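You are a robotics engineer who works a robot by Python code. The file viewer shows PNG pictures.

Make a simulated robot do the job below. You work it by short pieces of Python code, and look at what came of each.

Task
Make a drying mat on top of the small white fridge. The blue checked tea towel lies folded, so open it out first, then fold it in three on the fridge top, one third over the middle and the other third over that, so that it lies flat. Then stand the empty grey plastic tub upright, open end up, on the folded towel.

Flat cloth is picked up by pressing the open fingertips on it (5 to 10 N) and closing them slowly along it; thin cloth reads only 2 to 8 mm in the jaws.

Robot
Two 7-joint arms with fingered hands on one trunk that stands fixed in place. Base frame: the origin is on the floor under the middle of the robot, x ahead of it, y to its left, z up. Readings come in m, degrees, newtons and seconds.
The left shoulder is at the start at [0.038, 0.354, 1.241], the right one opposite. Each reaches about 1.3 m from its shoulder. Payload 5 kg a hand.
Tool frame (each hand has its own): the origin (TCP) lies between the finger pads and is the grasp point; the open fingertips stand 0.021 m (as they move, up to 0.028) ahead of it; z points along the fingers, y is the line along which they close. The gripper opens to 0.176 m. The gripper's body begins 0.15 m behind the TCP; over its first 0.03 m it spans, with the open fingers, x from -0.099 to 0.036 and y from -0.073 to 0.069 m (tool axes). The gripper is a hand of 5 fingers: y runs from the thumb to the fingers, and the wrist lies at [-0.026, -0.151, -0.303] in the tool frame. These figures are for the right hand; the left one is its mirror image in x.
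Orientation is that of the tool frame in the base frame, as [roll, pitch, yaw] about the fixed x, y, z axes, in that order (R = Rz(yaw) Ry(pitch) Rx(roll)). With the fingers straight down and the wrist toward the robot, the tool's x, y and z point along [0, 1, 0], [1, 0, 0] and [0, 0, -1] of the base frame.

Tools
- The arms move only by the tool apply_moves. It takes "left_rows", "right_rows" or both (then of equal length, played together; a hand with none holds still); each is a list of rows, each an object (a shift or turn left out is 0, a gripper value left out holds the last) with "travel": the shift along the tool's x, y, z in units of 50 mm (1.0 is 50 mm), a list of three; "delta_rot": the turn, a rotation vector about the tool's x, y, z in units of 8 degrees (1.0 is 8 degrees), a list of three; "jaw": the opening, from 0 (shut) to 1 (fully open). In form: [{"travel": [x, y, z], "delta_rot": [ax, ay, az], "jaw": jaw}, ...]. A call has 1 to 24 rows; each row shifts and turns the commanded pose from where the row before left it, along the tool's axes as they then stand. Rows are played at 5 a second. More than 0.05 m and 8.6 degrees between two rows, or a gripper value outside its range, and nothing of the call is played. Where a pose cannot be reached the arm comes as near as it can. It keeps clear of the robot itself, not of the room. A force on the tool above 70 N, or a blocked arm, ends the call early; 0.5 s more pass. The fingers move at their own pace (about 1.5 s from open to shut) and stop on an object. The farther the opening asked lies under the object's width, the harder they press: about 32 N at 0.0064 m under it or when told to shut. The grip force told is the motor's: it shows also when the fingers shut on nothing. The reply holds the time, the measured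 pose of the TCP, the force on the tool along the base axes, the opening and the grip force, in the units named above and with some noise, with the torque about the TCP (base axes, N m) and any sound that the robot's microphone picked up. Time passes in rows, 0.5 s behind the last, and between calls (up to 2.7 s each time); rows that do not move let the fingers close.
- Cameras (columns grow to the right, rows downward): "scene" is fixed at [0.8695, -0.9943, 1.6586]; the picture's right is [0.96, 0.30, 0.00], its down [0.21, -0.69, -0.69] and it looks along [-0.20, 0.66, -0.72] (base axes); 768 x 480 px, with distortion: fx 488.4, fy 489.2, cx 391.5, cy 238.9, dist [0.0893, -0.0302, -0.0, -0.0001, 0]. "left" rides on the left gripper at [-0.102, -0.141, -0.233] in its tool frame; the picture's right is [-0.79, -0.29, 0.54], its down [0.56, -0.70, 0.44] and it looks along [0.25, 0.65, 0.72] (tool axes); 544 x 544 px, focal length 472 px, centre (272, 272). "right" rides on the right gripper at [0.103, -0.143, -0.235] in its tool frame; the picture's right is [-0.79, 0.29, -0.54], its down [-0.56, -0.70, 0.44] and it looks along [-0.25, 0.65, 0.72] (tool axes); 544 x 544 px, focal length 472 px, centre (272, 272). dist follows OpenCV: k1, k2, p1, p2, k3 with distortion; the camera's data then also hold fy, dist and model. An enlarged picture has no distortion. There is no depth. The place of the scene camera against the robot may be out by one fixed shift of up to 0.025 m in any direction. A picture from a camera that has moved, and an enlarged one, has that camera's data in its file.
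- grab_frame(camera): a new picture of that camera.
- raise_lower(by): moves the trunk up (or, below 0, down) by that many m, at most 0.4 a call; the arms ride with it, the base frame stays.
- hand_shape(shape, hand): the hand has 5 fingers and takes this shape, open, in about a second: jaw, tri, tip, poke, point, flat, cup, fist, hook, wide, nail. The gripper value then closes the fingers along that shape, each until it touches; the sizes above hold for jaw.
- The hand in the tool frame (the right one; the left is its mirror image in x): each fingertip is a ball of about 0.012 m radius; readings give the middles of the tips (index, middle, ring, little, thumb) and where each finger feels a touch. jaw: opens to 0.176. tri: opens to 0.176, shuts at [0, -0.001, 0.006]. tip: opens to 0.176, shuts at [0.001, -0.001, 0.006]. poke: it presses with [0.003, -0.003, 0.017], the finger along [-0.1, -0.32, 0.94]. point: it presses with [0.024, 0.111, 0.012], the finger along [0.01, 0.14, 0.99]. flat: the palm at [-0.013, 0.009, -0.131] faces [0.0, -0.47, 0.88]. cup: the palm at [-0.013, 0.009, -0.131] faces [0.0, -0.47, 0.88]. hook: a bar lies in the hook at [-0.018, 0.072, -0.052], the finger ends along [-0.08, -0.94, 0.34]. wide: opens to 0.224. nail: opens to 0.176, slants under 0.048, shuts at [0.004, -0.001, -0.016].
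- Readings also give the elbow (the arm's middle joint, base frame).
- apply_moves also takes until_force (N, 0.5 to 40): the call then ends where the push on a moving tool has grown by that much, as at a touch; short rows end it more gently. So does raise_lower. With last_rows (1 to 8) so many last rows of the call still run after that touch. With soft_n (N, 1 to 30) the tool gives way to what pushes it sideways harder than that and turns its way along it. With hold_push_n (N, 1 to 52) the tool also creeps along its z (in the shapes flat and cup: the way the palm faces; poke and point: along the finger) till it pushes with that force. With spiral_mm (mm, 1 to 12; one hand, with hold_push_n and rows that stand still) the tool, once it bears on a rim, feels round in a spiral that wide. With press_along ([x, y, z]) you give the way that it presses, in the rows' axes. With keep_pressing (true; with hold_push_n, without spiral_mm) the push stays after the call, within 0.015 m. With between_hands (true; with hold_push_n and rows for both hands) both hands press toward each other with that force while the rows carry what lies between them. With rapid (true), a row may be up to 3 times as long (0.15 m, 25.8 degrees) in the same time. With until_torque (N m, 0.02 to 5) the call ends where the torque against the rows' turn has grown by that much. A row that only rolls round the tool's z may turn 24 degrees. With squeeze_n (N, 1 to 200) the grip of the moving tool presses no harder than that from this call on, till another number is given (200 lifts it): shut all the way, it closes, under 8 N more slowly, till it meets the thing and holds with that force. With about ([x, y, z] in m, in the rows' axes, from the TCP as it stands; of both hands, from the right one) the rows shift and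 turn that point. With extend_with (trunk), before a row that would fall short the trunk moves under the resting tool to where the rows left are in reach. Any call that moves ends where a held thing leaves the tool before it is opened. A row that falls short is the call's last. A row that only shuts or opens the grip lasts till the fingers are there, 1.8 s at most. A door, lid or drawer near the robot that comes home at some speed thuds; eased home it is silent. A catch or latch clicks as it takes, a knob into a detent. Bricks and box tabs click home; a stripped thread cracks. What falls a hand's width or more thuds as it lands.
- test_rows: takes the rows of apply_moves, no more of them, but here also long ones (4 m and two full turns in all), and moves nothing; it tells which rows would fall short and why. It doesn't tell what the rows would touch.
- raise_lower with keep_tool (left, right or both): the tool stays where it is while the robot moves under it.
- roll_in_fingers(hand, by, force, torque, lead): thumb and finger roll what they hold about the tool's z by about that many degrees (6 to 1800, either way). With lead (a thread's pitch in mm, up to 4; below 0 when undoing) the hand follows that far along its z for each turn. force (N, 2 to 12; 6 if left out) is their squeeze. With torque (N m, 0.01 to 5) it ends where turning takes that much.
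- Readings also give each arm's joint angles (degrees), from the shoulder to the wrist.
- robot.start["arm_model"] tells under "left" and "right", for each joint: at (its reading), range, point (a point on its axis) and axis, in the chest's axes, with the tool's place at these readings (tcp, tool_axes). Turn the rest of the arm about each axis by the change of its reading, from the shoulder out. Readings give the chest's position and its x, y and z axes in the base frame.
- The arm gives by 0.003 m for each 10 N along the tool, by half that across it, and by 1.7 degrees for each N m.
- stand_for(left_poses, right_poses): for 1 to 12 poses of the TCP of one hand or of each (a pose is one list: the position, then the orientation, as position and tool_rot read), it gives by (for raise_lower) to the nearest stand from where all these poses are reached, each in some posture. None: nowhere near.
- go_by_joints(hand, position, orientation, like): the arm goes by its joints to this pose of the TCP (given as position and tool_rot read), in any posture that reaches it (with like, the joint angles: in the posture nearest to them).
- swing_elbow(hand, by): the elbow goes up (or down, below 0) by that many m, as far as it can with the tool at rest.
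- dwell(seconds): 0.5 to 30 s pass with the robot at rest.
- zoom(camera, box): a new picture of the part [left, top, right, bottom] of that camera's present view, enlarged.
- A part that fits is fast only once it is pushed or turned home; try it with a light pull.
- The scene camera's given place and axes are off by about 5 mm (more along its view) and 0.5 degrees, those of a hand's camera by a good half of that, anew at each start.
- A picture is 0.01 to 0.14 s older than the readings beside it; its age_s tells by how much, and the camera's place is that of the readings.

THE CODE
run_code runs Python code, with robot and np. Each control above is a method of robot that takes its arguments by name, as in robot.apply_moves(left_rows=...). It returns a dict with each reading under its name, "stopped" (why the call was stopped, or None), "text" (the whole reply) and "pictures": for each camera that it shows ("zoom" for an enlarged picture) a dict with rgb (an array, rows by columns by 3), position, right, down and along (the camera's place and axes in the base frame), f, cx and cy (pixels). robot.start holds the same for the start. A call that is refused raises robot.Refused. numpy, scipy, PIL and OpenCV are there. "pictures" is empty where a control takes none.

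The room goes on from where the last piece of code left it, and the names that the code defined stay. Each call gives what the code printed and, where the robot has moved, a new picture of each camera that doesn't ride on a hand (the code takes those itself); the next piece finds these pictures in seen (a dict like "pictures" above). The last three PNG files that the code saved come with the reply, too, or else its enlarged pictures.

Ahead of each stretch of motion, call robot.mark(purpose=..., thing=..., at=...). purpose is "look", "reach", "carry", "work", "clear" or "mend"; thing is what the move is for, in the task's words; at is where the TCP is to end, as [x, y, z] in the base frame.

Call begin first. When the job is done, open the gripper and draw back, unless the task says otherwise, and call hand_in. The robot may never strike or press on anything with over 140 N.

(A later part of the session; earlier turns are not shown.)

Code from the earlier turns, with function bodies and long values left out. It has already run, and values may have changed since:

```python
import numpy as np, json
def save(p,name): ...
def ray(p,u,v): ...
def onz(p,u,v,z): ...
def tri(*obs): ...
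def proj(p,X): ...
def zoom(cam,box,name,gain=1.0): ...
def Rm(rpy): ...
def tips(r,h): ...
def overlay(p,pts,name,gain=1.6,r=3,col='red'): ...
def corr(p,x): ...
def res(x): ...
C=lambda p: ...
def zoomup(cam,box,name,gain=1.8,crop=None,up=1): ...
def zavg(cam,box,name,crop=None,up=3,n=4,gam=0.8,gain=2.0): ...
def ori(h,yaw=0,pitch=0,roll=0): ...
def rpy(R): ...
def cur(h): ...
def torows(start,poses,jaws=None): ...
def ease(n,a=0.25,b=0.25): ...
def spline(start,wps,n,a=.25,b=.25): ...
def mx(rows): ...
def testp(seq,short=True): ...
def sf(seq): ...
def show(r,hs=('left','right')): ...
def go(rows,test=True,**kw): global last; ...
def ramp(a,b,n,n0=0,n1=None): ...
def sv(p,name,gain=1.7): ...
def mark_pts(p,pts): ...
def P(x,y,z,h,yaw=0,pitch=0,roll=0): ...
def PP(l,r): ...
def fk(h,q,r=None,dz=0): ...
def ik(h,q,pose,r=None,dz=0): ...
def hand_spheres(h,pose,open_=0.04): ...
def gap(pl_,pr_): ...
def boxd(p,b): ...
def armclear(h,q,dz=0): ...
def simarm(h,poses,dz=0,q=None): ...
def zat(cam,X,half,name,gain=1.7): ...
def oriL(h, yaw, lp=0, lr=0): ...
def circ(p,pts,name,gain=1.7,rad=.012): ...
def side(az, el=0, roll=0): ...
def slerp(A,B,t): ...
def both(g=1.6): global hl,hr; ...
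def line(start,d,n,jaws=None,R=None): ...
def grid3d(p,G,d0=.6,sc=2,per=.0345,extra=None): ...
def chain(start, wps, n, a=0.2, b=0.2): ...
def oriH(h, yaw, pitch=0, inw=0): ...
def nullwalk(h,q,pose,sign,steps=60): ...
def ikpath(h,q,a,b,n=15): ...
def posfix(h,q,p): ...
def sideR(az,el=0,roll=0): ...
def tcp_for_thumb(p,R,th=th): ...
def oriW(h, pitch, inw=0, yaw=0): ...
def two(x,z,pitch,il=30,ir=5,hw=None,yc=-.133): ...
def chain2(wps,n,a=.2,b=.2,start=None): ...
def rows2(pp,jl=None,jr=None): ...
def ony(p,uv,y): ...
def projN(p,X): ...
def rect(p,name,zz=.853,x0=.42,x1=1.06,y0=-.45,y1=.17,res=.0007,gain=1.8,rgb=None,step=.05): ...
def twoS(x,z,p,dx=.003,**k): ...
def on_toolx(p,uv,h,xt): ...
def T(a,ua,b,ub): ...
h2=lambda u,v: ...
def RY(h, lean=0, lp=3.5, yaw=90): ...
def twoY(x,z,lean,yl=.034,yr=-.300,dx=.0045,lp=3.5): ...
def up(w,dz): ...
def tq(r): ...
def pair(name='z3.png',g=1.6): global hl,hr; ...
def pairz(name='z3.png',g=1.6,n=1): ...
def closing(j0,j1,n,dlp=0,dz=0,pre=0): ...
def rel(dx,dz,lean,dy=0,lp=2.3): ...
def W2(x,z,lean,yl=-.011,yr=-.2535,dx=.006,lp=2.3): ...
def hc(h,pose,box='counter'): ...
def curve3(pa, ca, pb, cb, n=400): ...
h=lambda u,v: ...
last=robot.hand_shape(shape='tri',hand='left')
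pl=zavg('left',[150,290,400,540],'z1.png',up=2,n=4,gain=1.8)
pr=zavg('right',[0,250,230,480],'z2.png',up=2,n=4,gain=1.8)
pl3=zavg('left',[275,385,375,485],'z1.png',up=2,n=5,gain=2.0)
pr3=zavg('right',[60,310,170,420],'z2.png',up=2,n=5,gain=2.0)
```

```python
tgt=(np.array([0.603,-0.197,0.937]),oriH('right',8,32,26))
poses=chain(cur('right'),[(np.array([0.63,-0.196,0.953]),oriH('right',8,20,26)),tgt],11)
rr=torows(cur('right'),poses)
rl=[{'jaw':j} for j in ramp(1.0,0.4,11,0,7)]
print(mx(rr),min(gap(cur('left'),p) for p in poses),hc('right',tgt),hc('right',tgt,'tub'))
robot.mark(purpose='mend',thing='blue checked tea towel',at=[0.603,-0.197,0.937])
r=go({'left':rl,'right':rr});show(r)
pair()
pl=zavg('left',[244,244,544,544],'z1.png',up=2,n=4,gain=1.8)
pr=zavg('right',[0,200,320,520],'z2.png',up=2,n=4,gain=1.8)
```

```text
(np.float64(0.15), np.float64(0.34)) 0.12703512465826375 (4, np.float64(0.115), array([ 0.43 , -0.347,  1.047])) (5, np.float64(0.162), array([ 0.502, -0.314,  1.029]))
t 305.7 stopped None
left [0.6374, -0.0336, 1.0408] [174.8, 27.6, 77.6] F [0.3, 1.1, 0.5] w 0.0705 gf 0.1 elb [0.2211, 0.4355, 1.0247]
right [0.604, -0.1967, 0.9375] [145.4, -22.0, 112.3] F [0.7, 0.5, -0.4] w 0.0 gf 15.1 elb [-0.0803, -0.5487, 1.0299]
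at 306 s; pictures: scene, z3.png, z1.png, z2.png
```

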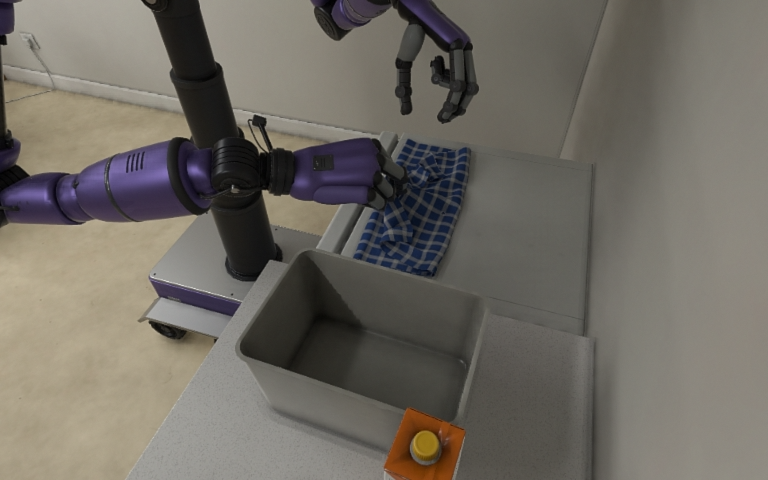

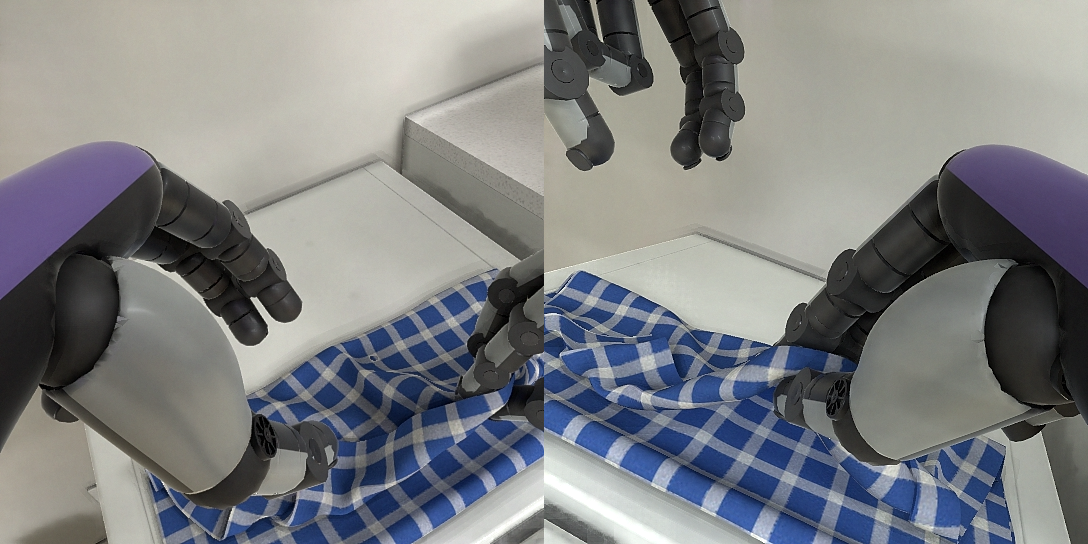

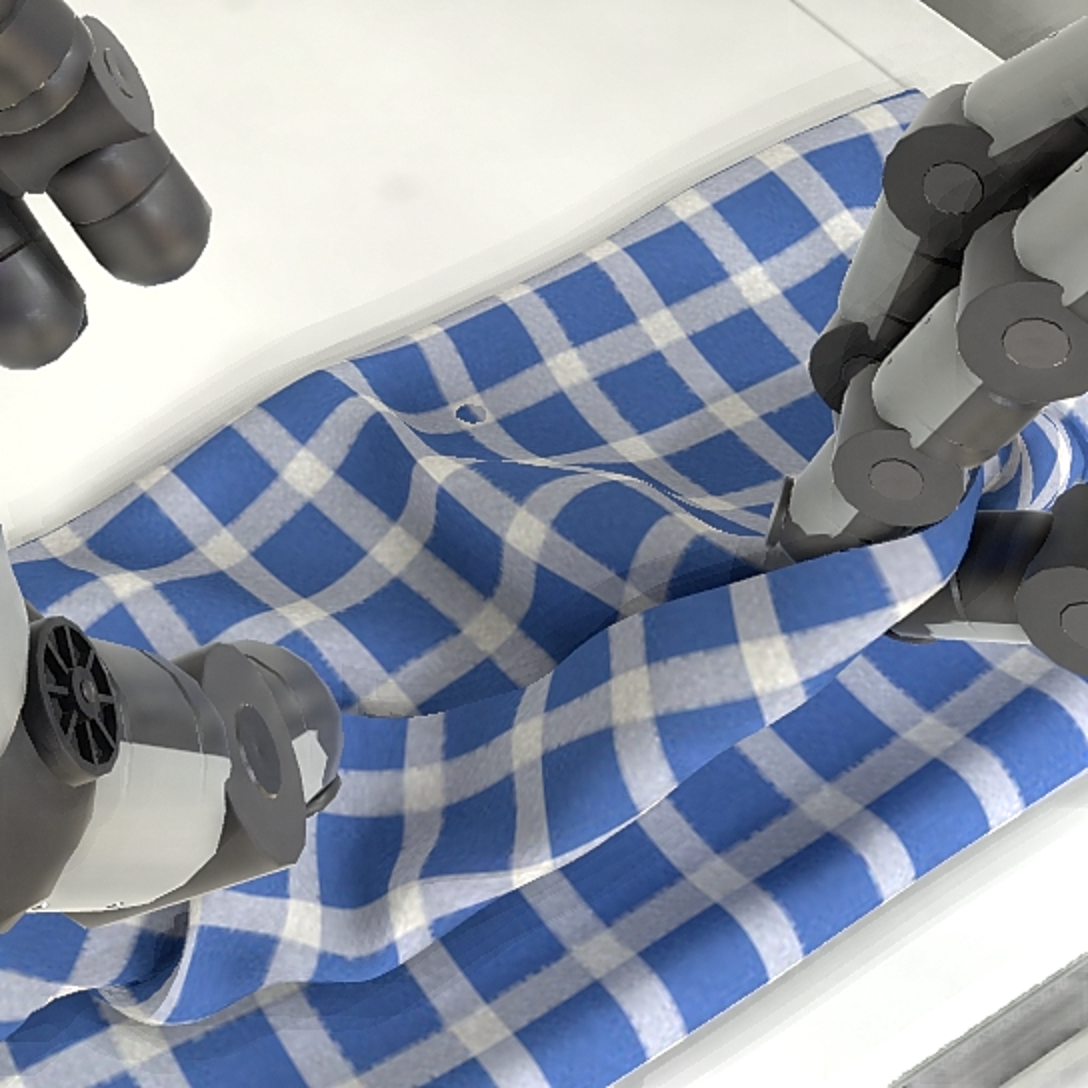

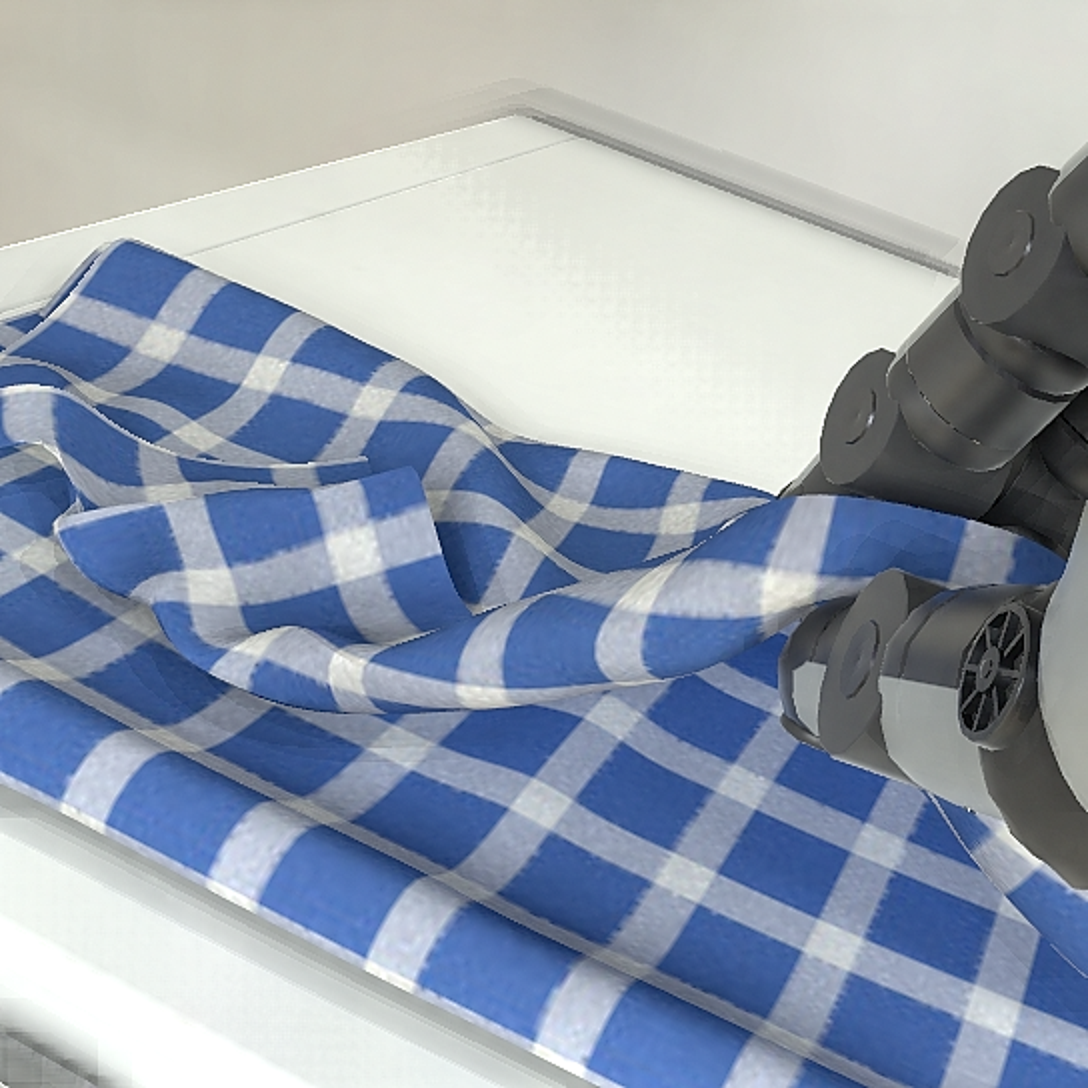

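```python
print('edge stripes')
for nm,a,b in [('a in',(918,533),(833,497)),('a out',(875,545),(795,497)),('b in',(766,577),(680,558)),('b out',(730,587),(655,566)),('c in',(642,613),(520,603))]:
    print(nm,T(pl,h(*a),pr,h(*b)))
print('row1')
for a,b in [((930,580),(785,590)),((770,665),(640,590)),((632,695),(500,625)),((425,780),None),((305,800),None)]:
    if b: print(T(pl,h(*a),pr,h(*b)))
print('row2')
for a,b in [((650,790),(480,695)),((535,870),(347,675)),((410,905),(245,655)),((305,920),(205,585))]:
    print(T(pl,h(*a),pr,h(*b)))
eR=[h(*p) for p in [(960,512),(880,497),(810,495),(760,510),(715,540),(660,565),(580,583),(520,602),(470,615),(445,560),(415,467)]]
curve3(pl,[h(*p) for p in [(940,527),(875,545),(820,560),(766,577),(700,597),(642,613),(600,632),(555,672),(520,688),(445,712),(405,717),(345,712)]],pr,eR)
print('body')
for a,b in [((485,630),(540,560)),((397,550),(480,437)),((230,553),(375,403))]:
    print(T(pl,h(*a),pr,h(*b)))
print(tips(last,'right'))
ps=C(zavg('scene',[330,110,510,290],'z2.png',up=1,n=4,gain=1.8))
_=rect(ps,'z1.png',zz=.856,x0=.46,x1=.86,y0=-.42,y1=.16,res=.0006)
```

```text
edge stripes
a in (array([ 0.5942, -0.182 ,  0.9543]), np.float64(0.0012))
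a out (array([ 0.5976, -0.1748,  0.95  ]), np.float64(0.002))
b in (array([ 0.6073, -0.1578,  0.9279]), np.float64(0.0121))
b out (array([ 0.6111, -0.1522,  0.922 ]), np.float64(0.0127))
c in (array([ 0.6144, -0.132 ,  0.9074]), np.float64(0.0287))
row1
(array([ 0.588 , -0.182 ,  0.9398]), np.float64(0.0065))
(array([ 0.5966, -0.1518,  0.9211]), np.float64(0.0032))
(array([ 0.6082, -0.1261,  0.8988]), np.float64(0.0157))
row2
(array([ 0.5976, -0.1251,  0.8848]), np.float64(0.0044))
(array([ 0.5986, -0.0951,  0.8746]), np.float64(0.0042))
(array([ 0.6076, -0.0673,  0.8625]), np.float64(0.0085))
(array([ 0.6176, -0.0453,  0.8643]), np.float64(0.0046))
(470.0, 263.5) [ 0.5927 -0.1859  0.9565] 0.0 [428. 248.]
(437.5, 272.5) [ 0.5983 -0.1758  0.9499] 0.0001 [403. 248.]
(410.0, 280.0) [ 0.6041 -0.1683  0.942 ] 0.0001 [385. 253.]
(383.0, 288.5) [ 0.6102 -0.1611  0.9323] 0.0 [369. 263.]
(350.0, 298.5) [ 0.6182 -0.1519  0.9196] 0.0001 [349. 274.]
(321.0, 306.5) [ 0.6257 -0.1431  0.9086] 0.0001 [332. 282.]
(300.0, 316.0) [ 0.6295 -0.1349  0.9011] 0.0 [315. 286.]
(277.5, 336.0) [ 0.63   -0.1231  0.8924] 0.0 [287. 292.]
(260.0, 344.0) [ 0.6334 -0.116   0.8853] 0.0001 [273. 297.]
(222.5, 356.0) [ 0.6431 -0.1014  0.8704] 0.0 [251. 303.]
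(202.5, 358.5) [ 0.65   -0.0942  0.8624] 0.0 [243. 306.]
(172.5, 356.0) [ 0.6637 -0.0846  0.8503] 0.0 [237. 307.]
body
(array([ 0.6441, -0.1123,  0.8895]), np.float64(0.0099))
(array([ 0.6548, -0.0932,  0.9125]), np.float64(0.0252))
(array([ 0.6746, -0.0581,  0.9027]), np.float64(0.0352))
[[ 0.6072 -0.1771  0.9419]
 [ 0.6162 -0.2057  0.9295]
 [ 0.5653 -0.293   1.0042]
 [ 0.5694 -0.3146  1.0025]
 [ 0.594  -0.1941  0.9257]]
at 306 s; pictures: z2.png, z1.png
```

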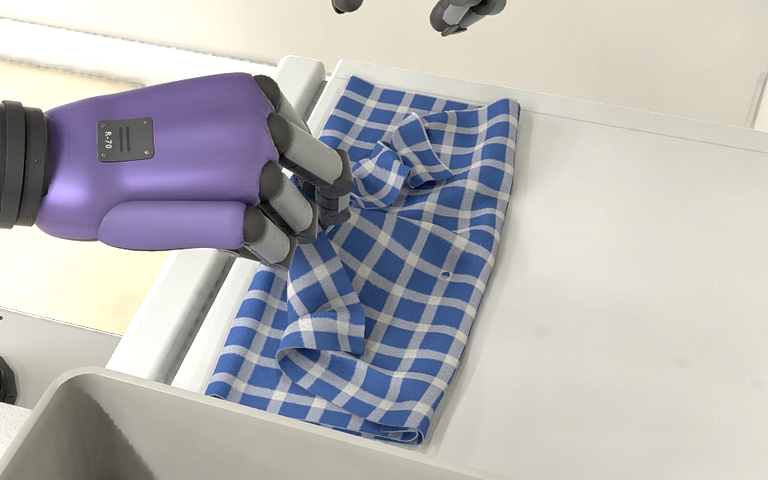

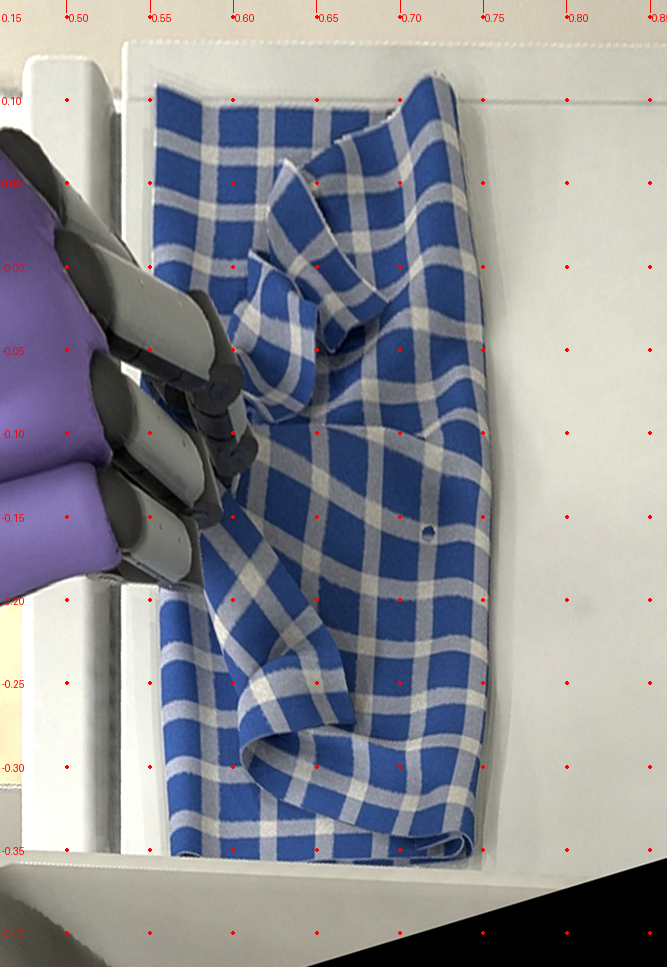

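```python
ps=C(zavg('scene',[402,142,458,198],'z1.png',up=2,n=8,gain=1.8)); print(ps['rgb'].shape)
pr3=zavg('right',[0,290,160,420],'z2.png',up=2,n=5,gain=1.9); print(pr3['rgb'].shape)
```

```text
(480, 768, 3)
(544, 544, 3)
at 306 s; pictures: z1.png, z2.png
```

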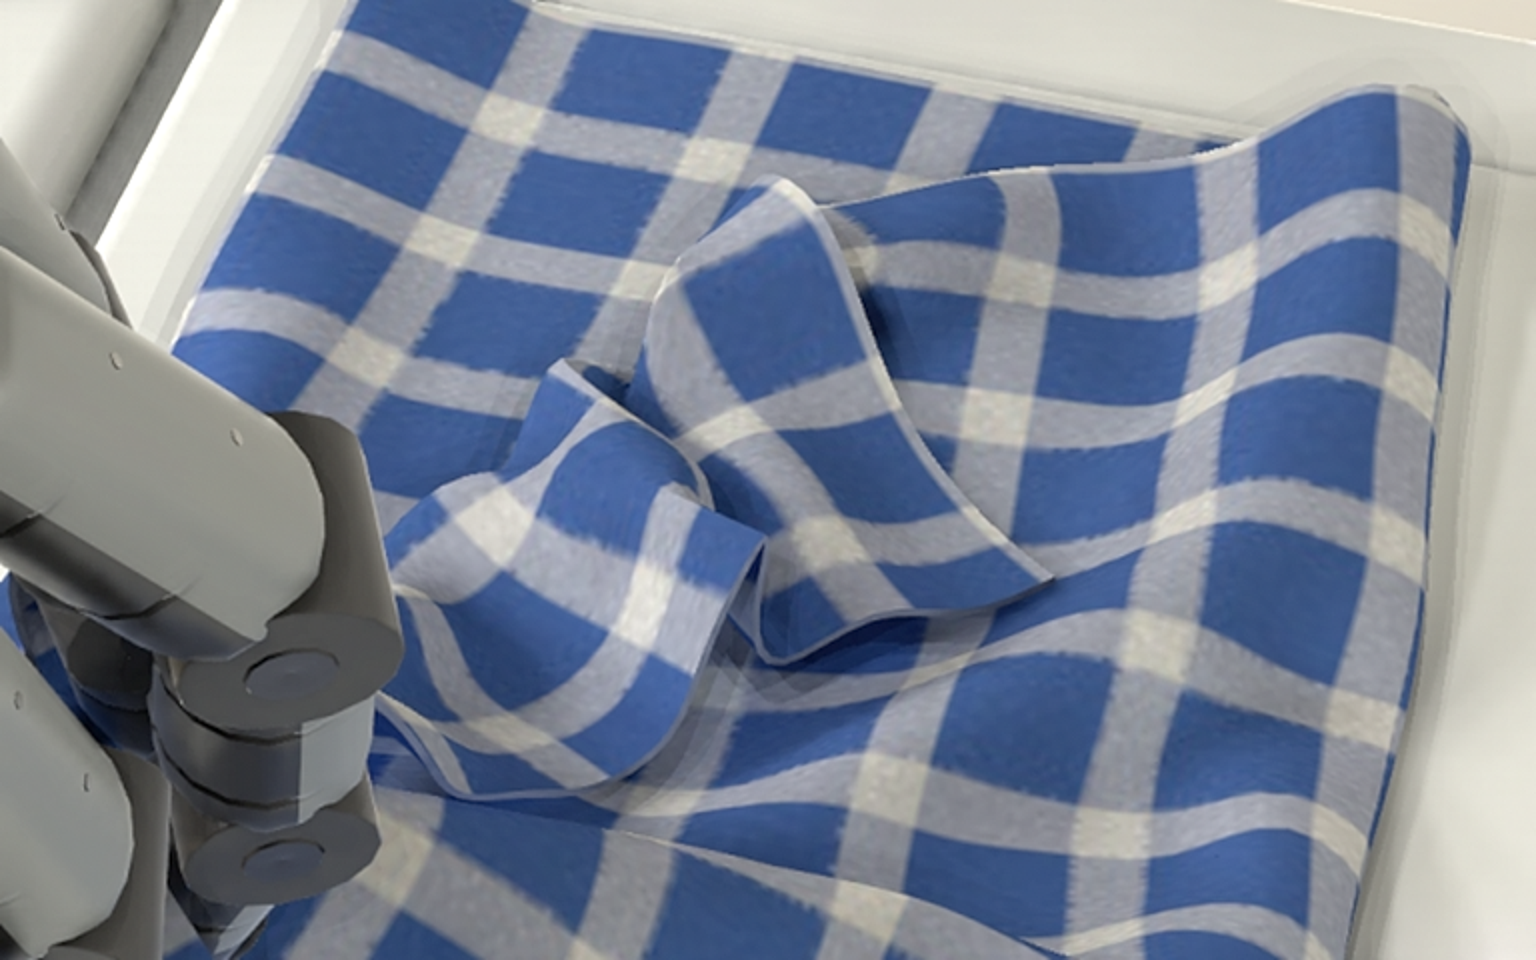

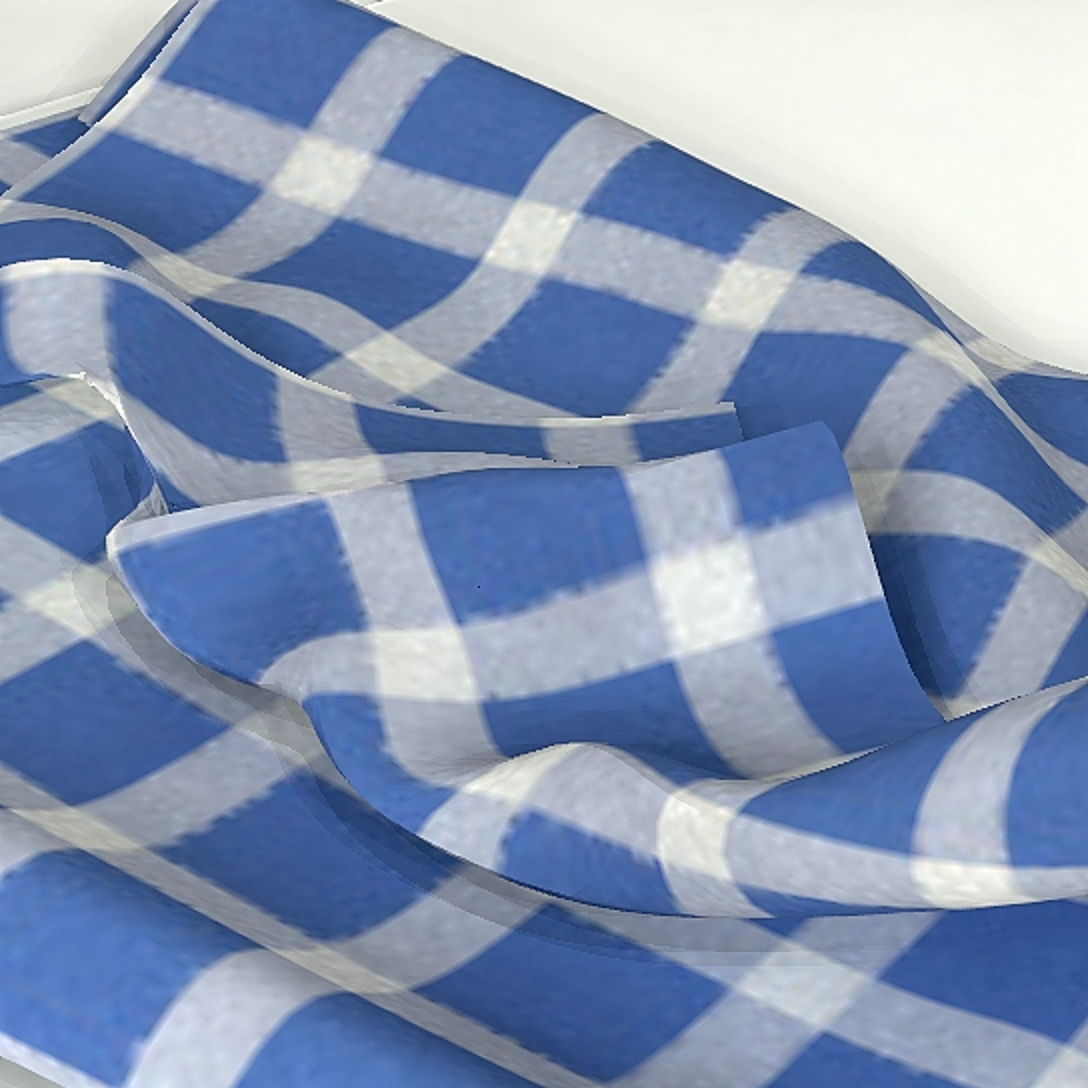

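```python
for nm,a,b in [('corner',(1053,578),(735,404)),('side r1',(985,530),(595,420)),('side r2',(885,385),(318,385)),('side r3',(790,185),(55,262)),('ridge end',(765,540),(828,423)),('ridge r1',(680,492),(670,458)),('ridge cross',(650,605),(708,597)),('ridge cross2',(497,520),(425,665)),('edge s',(700,655),(868,545)),
 ('body1',(1155,645),(750,292)),('body2',(1010,410),(390,362))]:
    print(nm,T(ps,h(*a),pr3,h(*b)))
for z in (.855,.86,.87): print(z,'valley',onz(ps,*h(778,662),z),'valley2',onz(ps,*h(590,790),z))
```

```text
corner (array([ 0.6952, -0.0276,  0.8599]), np.float64(0.003))
side r1 (array([ 0.6824, -0.0157,  0.8572]), np.float64(0.0025))
side r2 (array([0.6606, 0.01  , 0.8602]), np.float64(0.0028))
side r3 (array([0.6394, 0.0325, 0.8765]), np.float64(0.0037))
ridge end (array([ 0.6592, -0.0628,  0.8859]), np.float64(0.0029))
ridge r1 (array([ 0.6439, -0.0524,  0.8831]), np.float64(0.0032))
ridge cross (array([ 0.6423, -0.0616,  0.869 ]), np.float64(0.0031))
ridge cross2 (array([ 0.6148, -0.0457,  0.8662]), np.float64(0.0034))
edge s (array([ 0.6537, -0.0752,  0.875 ]), np.float64(0.0003))
body1 (array([ 0.712 , -0.0221,  0.8588]), np.float64(0.0162))
body2 (array([0.6791, 0.0147, 0.8554]), np.float64(0.004))
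0.855 valley [ 0.6597 -0.0498  0.855 ] valley2 [ 0.6407 -0.0857  0.855 ]
0.86 valley [ 0.661  -0.0558  0.86  ] valley2 [ 0.6421 -0.0915  0.86  ]
0.87 valley [ 0.6635 -0.0677  0.87  ] valley2 [ 0.6449 -0.103   0.87  ]
at 306 s; pictures: none, as the robot has not moved
```

```python
ps=C(zavg('scene',[385,165,465,215],'z1.png',up=2,n=8,gain=1.8))
pl=zavg('left',[320,310,520,510],'z2.png',up=2,n=5,gain=1.8)
```

```text
at 306 s; pictures: z1.png, z2.png
```

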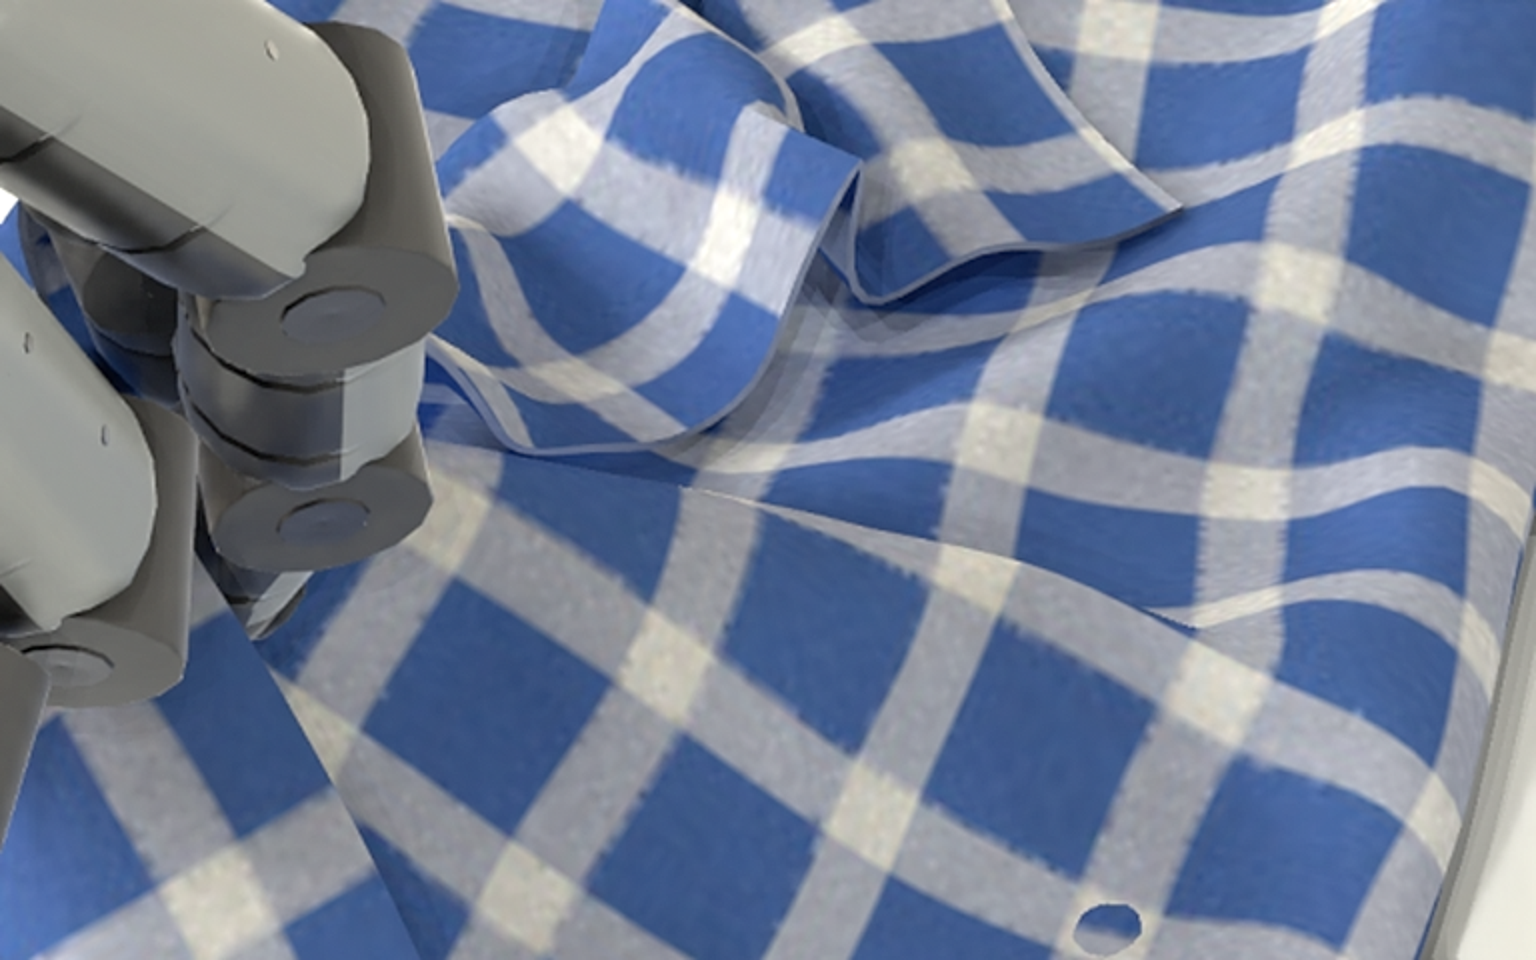

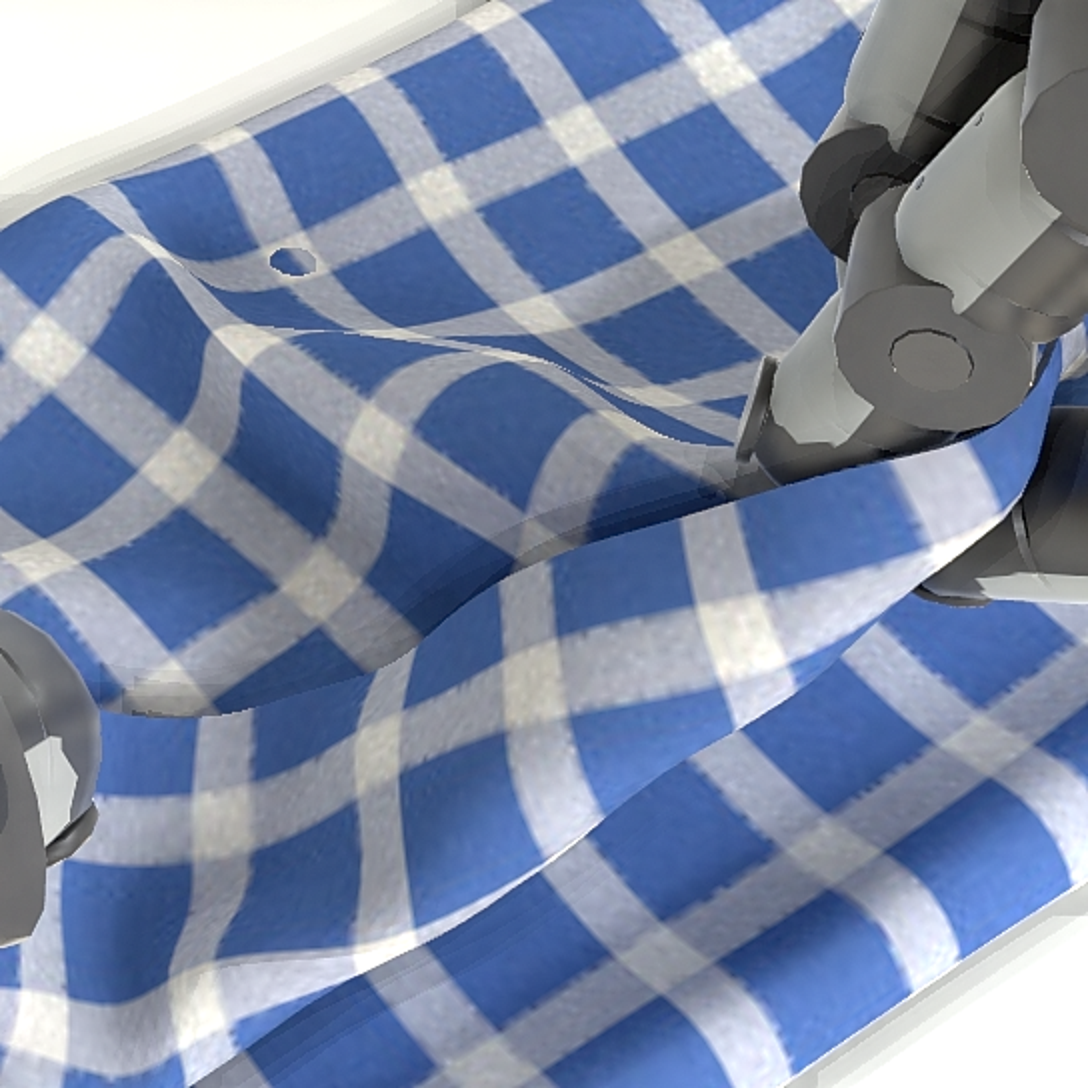

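```python
S=[(1108,930),(1220,692),(975,575),(720,495),(872,815),(668,668),(450,525),(1245,485),(1000,440),(750,455),(1240,605),(1295,280),(1040,305),(565,378),(690,437),(525,447),(730,232),(790,270)]
L=[(293,262),(150,245),(245,335),(375,440),(540,540),(350,325),(500,355),(610,415),(45,350),(180,468),(320,585),(35,560),(165,695),(222,812),(225,712),(395,662),(378,750),(530,685),(525,567),(215,275)]
for a in S:
    res=sorted([(T(ps,h(*a),pl,h(*b))[1],b,T(ps,h(*a),pl,h(*b))[0]) for b in L],key=lambda t:t[0])
    print(a,[(float(e),b,list(map(float,p))) for e,b,p in res[:3] if .845<p[2]<.95 and e<.006])
```

```text
(1108, 930) [(0.0013, (245, 335), [0.7159, -0.1497, 0.8462]), (0.0015, (293, 262), [0.7183, -0.1623, 0.8583])]
(1220, 692) [(0.0021, (150, 245), [0.7251, -0.1349, 0.8758])]
(975, 575) [(0.0014, (180, 468), [0.688, -0.1156, 0.8687]), (0.0022, (245, 335), [0.6935, -0.1348, 0.8869]), (0.0025, (293, 262), [0.6959, -0.1465, 0.8973])]
(720, 495) [(0.0017, (375, 440), [0.6616, -0.1385, 0.8949]), (0.0023, (225, 712), [0.6504, -0.0995, 0.8594]), (0.0037, (320, 585), [0.6547, -0.1205, 0.8774])]
(872, 815) [(0.0053, (375, 440), [0.6825, -0.1519, 0.8575])]
(668, 668) [(0.0043, (500, 355), [0.6641, -0.1675, 0.8923])]
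(450, 525) [(0.0049, (525, 567), [0.6313, -0.1474, 0.8904]), (0.005, (530, 685), [0.6237, -0.138, 0.8794]), (0.0052, (540, 540), [0.6324, -0.1511, 0.8937])]
(1245, 485) [(0.0057, (45, 350), [0.7172, -0.1038, 0.8798])]
(1000, 440) [(0.0015, (35, 560), [0.6854, -0.0853, 0.8663]), (0.0036, (215, 275), [0.6952, -0.1304, 0.9058]), (0.0057, (293, 262), [0.6927, -0.1398, 0.9106])]
(750, 455) [(0.0021, (165, 695), [0.6546, -0.0925, 0.8623]), (0.0032, (375, 440), [0.6622, -0.1362, 0.8987])]
(1240, 605) [(0.0005, (45, 350), [0.7216, -0.1086, 0.8667]), (0.0041, (150, 245), [0.723, -0.1308, 0.8845])]
(1295, 280) []
(1040, 305) [(0.0049, (150, 245), [0.6974, -0.1197, 0.9193])]
(565, 378) [(0.0046, (395, 662), [0.6332, -0.1187, 0.8898]), (0.0048, (222, 812), [0.6302, -0.089, 0.8669])]
(690, 437) [(0.0006, (225, 712), [0.6466, -0.0978, 0.8671]), (0.002, (320, 585), [0.6508, -0.1184, 0.8846]), (0.0032, (375, 440), [0.6577, -0.1362, 0.9016])]
(525, 447) [(0.0023, (395, 662), [0.6327, -0.1223, 0.8825]), (0.0027, (378, 750), [0.6278, -0.1133, 0.8732]), (0.0045, (610, 415), [0.64, -0.1628, 0.9161])]
(730, 232) [(0.0037, (165, 695), [0.6461, -0.0847, 0.8898]), (0.0041, (350, 325), [0.6613, -0.1331, 0.9324])]
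(790, 270) [(0.0013, (350, 325), [0.6665, -0.1342, 0.9275])]
at 306 s; pictures: none, as the robot has not moved
```

```python
tgt=(np.array([0.775,-0.197,0.995]),oriH('right',5,8,24))
poses=chain(cur('right'),[(np.array([0.675,-0.196,0.98]),oriH('right',7,18,25)),tgt],16)
rr=torows(cur('right'),poses)
print(mx(rr),min(gap(cur('left'),p) for p in poses),hc('right',tgt),hc('right',tgt,'tub'))
q=simarm('right',poses)
print(robot.test_rows(right_rows=rr)['text'][:300])
```

```text
(np.float64(0.3), np.float64(0.3)) 0.12041150057989519 (12, np.float64(0.182), array([ 0.79 , -0.25 ,  0.994])) (3, np.float64(0.162), array([ 0.602, -0.36 ,  1.238]))
right q [ 18.  16. -13. 108.  31. -71.  22.] err 0.0 elbow [ 0.2078 -0.486   1.032 ] {'tub': 0.108, 'counter': 0.118, 'wall': 0.191, 'carton': 0.373}
every row is in reach
right fingertips at the last pose, as now bent (base frame): [[0.78, -0.179, 0.995], [0.782, -0.208, 0.984], [0.762, -0.286, 1.08], [0.763, -0.309, 1.079], [0.761, -0.195, 0.989]]
at 306 s; pictures: scene
```

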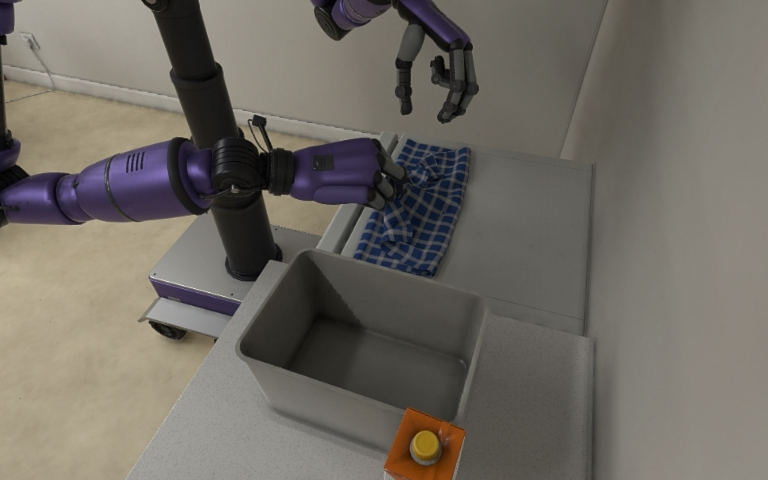

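```python
robot.mark(purpose='mend',thing='blue checked tea towel',at=[0.775,-0.197,0.995])
r=go({'right':rr});show(r)
pair()
pl=zavg('left',[220,190,500,470],'z1.png',up=2,n=4,gain=1.8)
ps=C(zavg('scene',[350,115,510,285],'z2.png',up=2,n=5,gain=1.8))
```

```text
t 309.6 stopped None
left [0.6374, -0.0336, 1.0407] [174.8, 27.6, 77.6] F [-0.3, -0.6, 0.3] w 0.0704 gf 0.0 elb [0.2236, 0.4392, 1.0279]
right [0.7751, -0.1973, 0.9947] [171.2, -23.9, 98.8] F [0.2, 0.2, -0.3] w 0.0 gf 14.9 elb [0.1972, -0.4903, 1.029]
at 310 s; pictures: scene, z3.png, z1.png, z2.png
```

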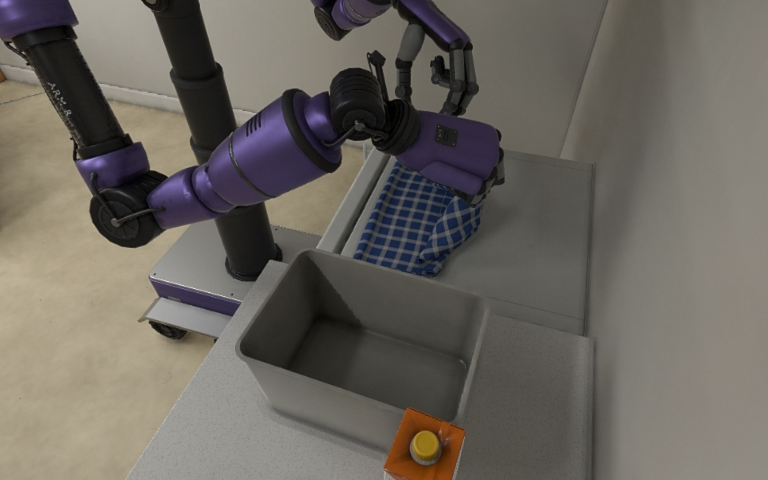

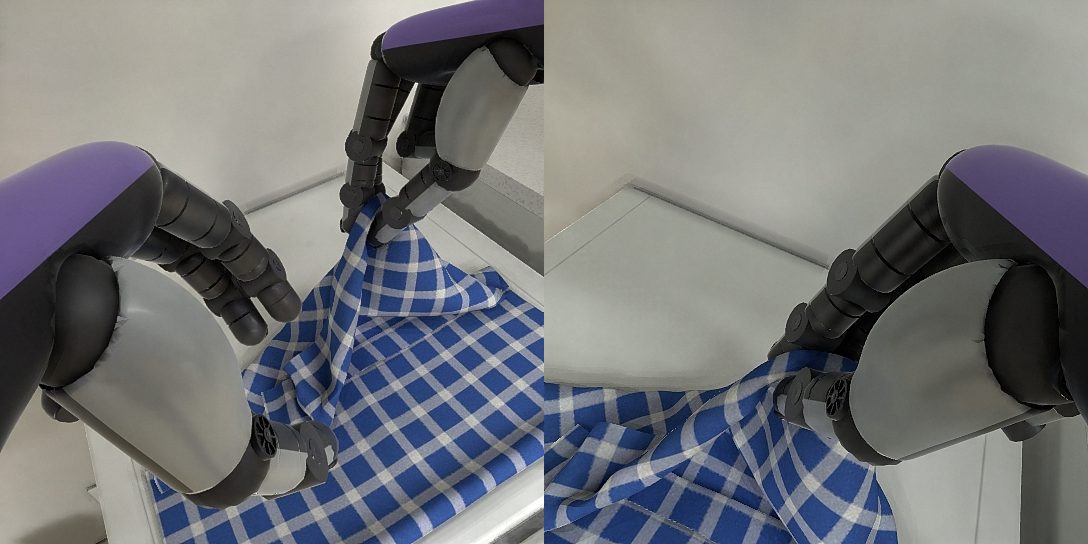

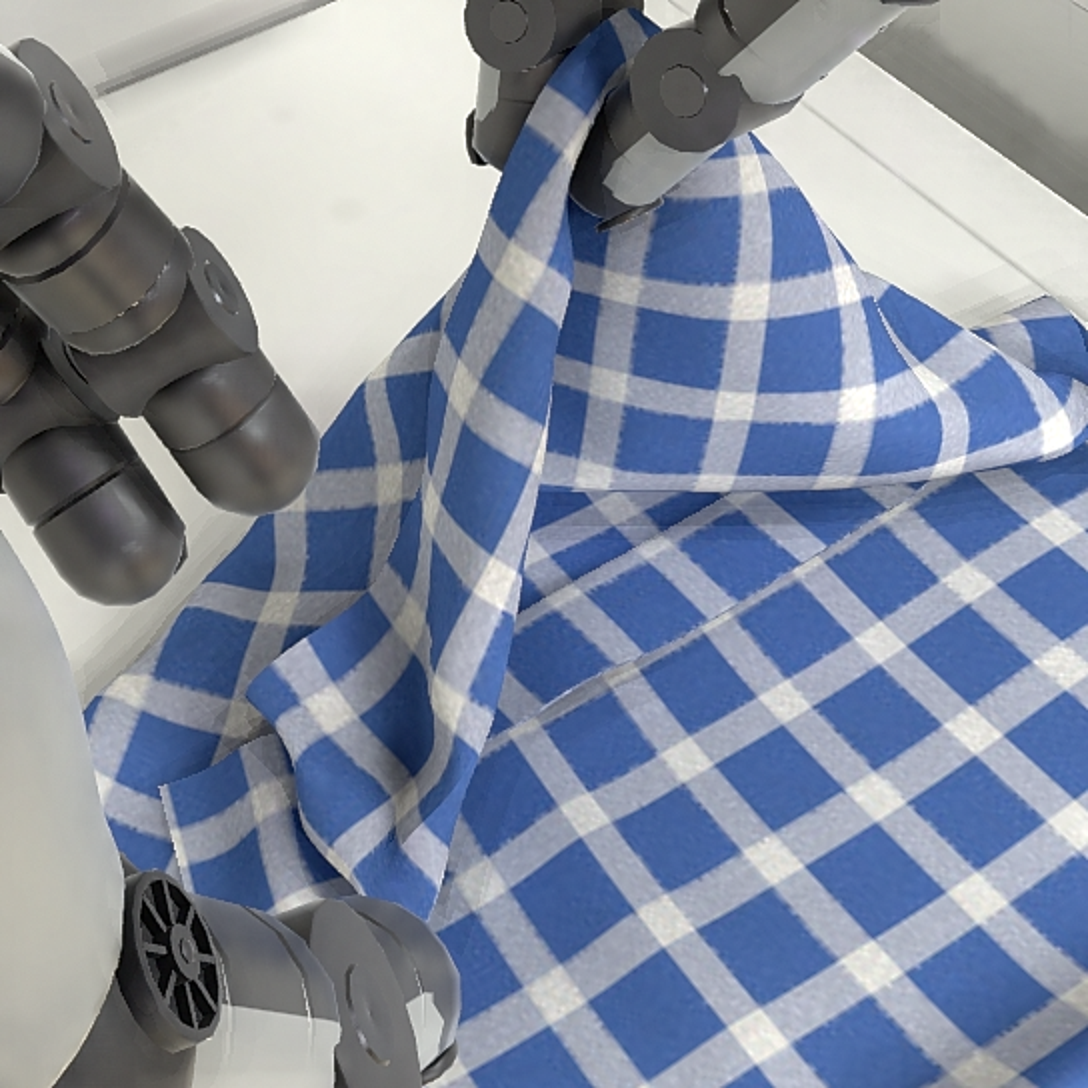

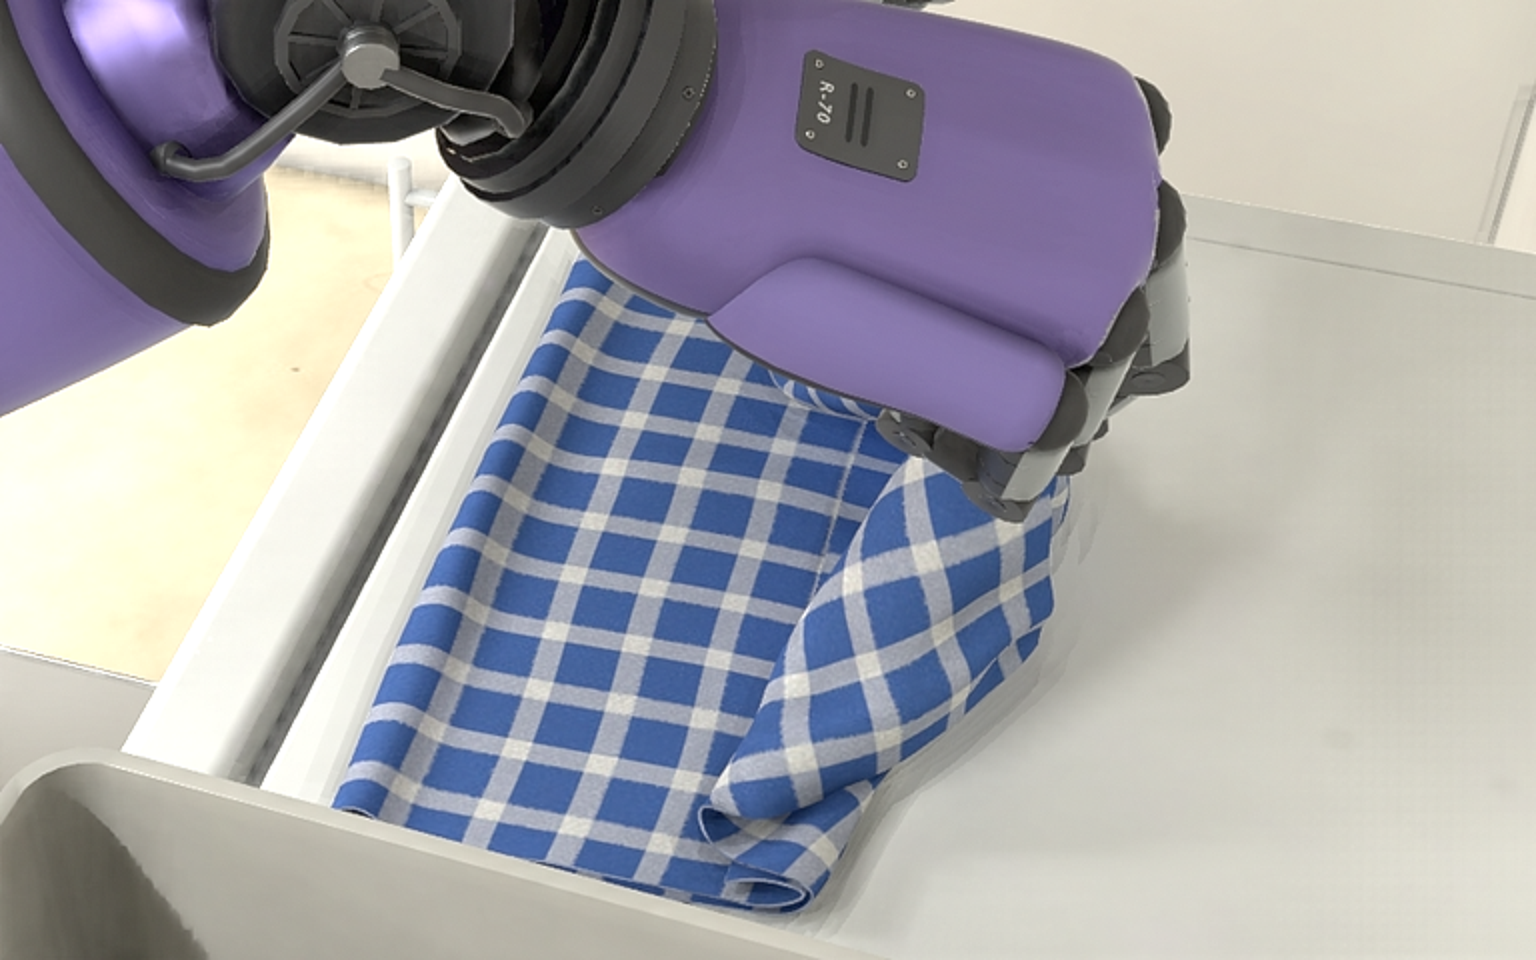

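```python
pl=zavg('left',[240,250,420,430],'z1.png',up=2,n=5,gain=1.9)
pr=zavg('right',[0,330,214,544],'z2.png',up=2,n=5,gain=1.9)
```

```text
at 310 s; pictures: z1.png, z2.png
```

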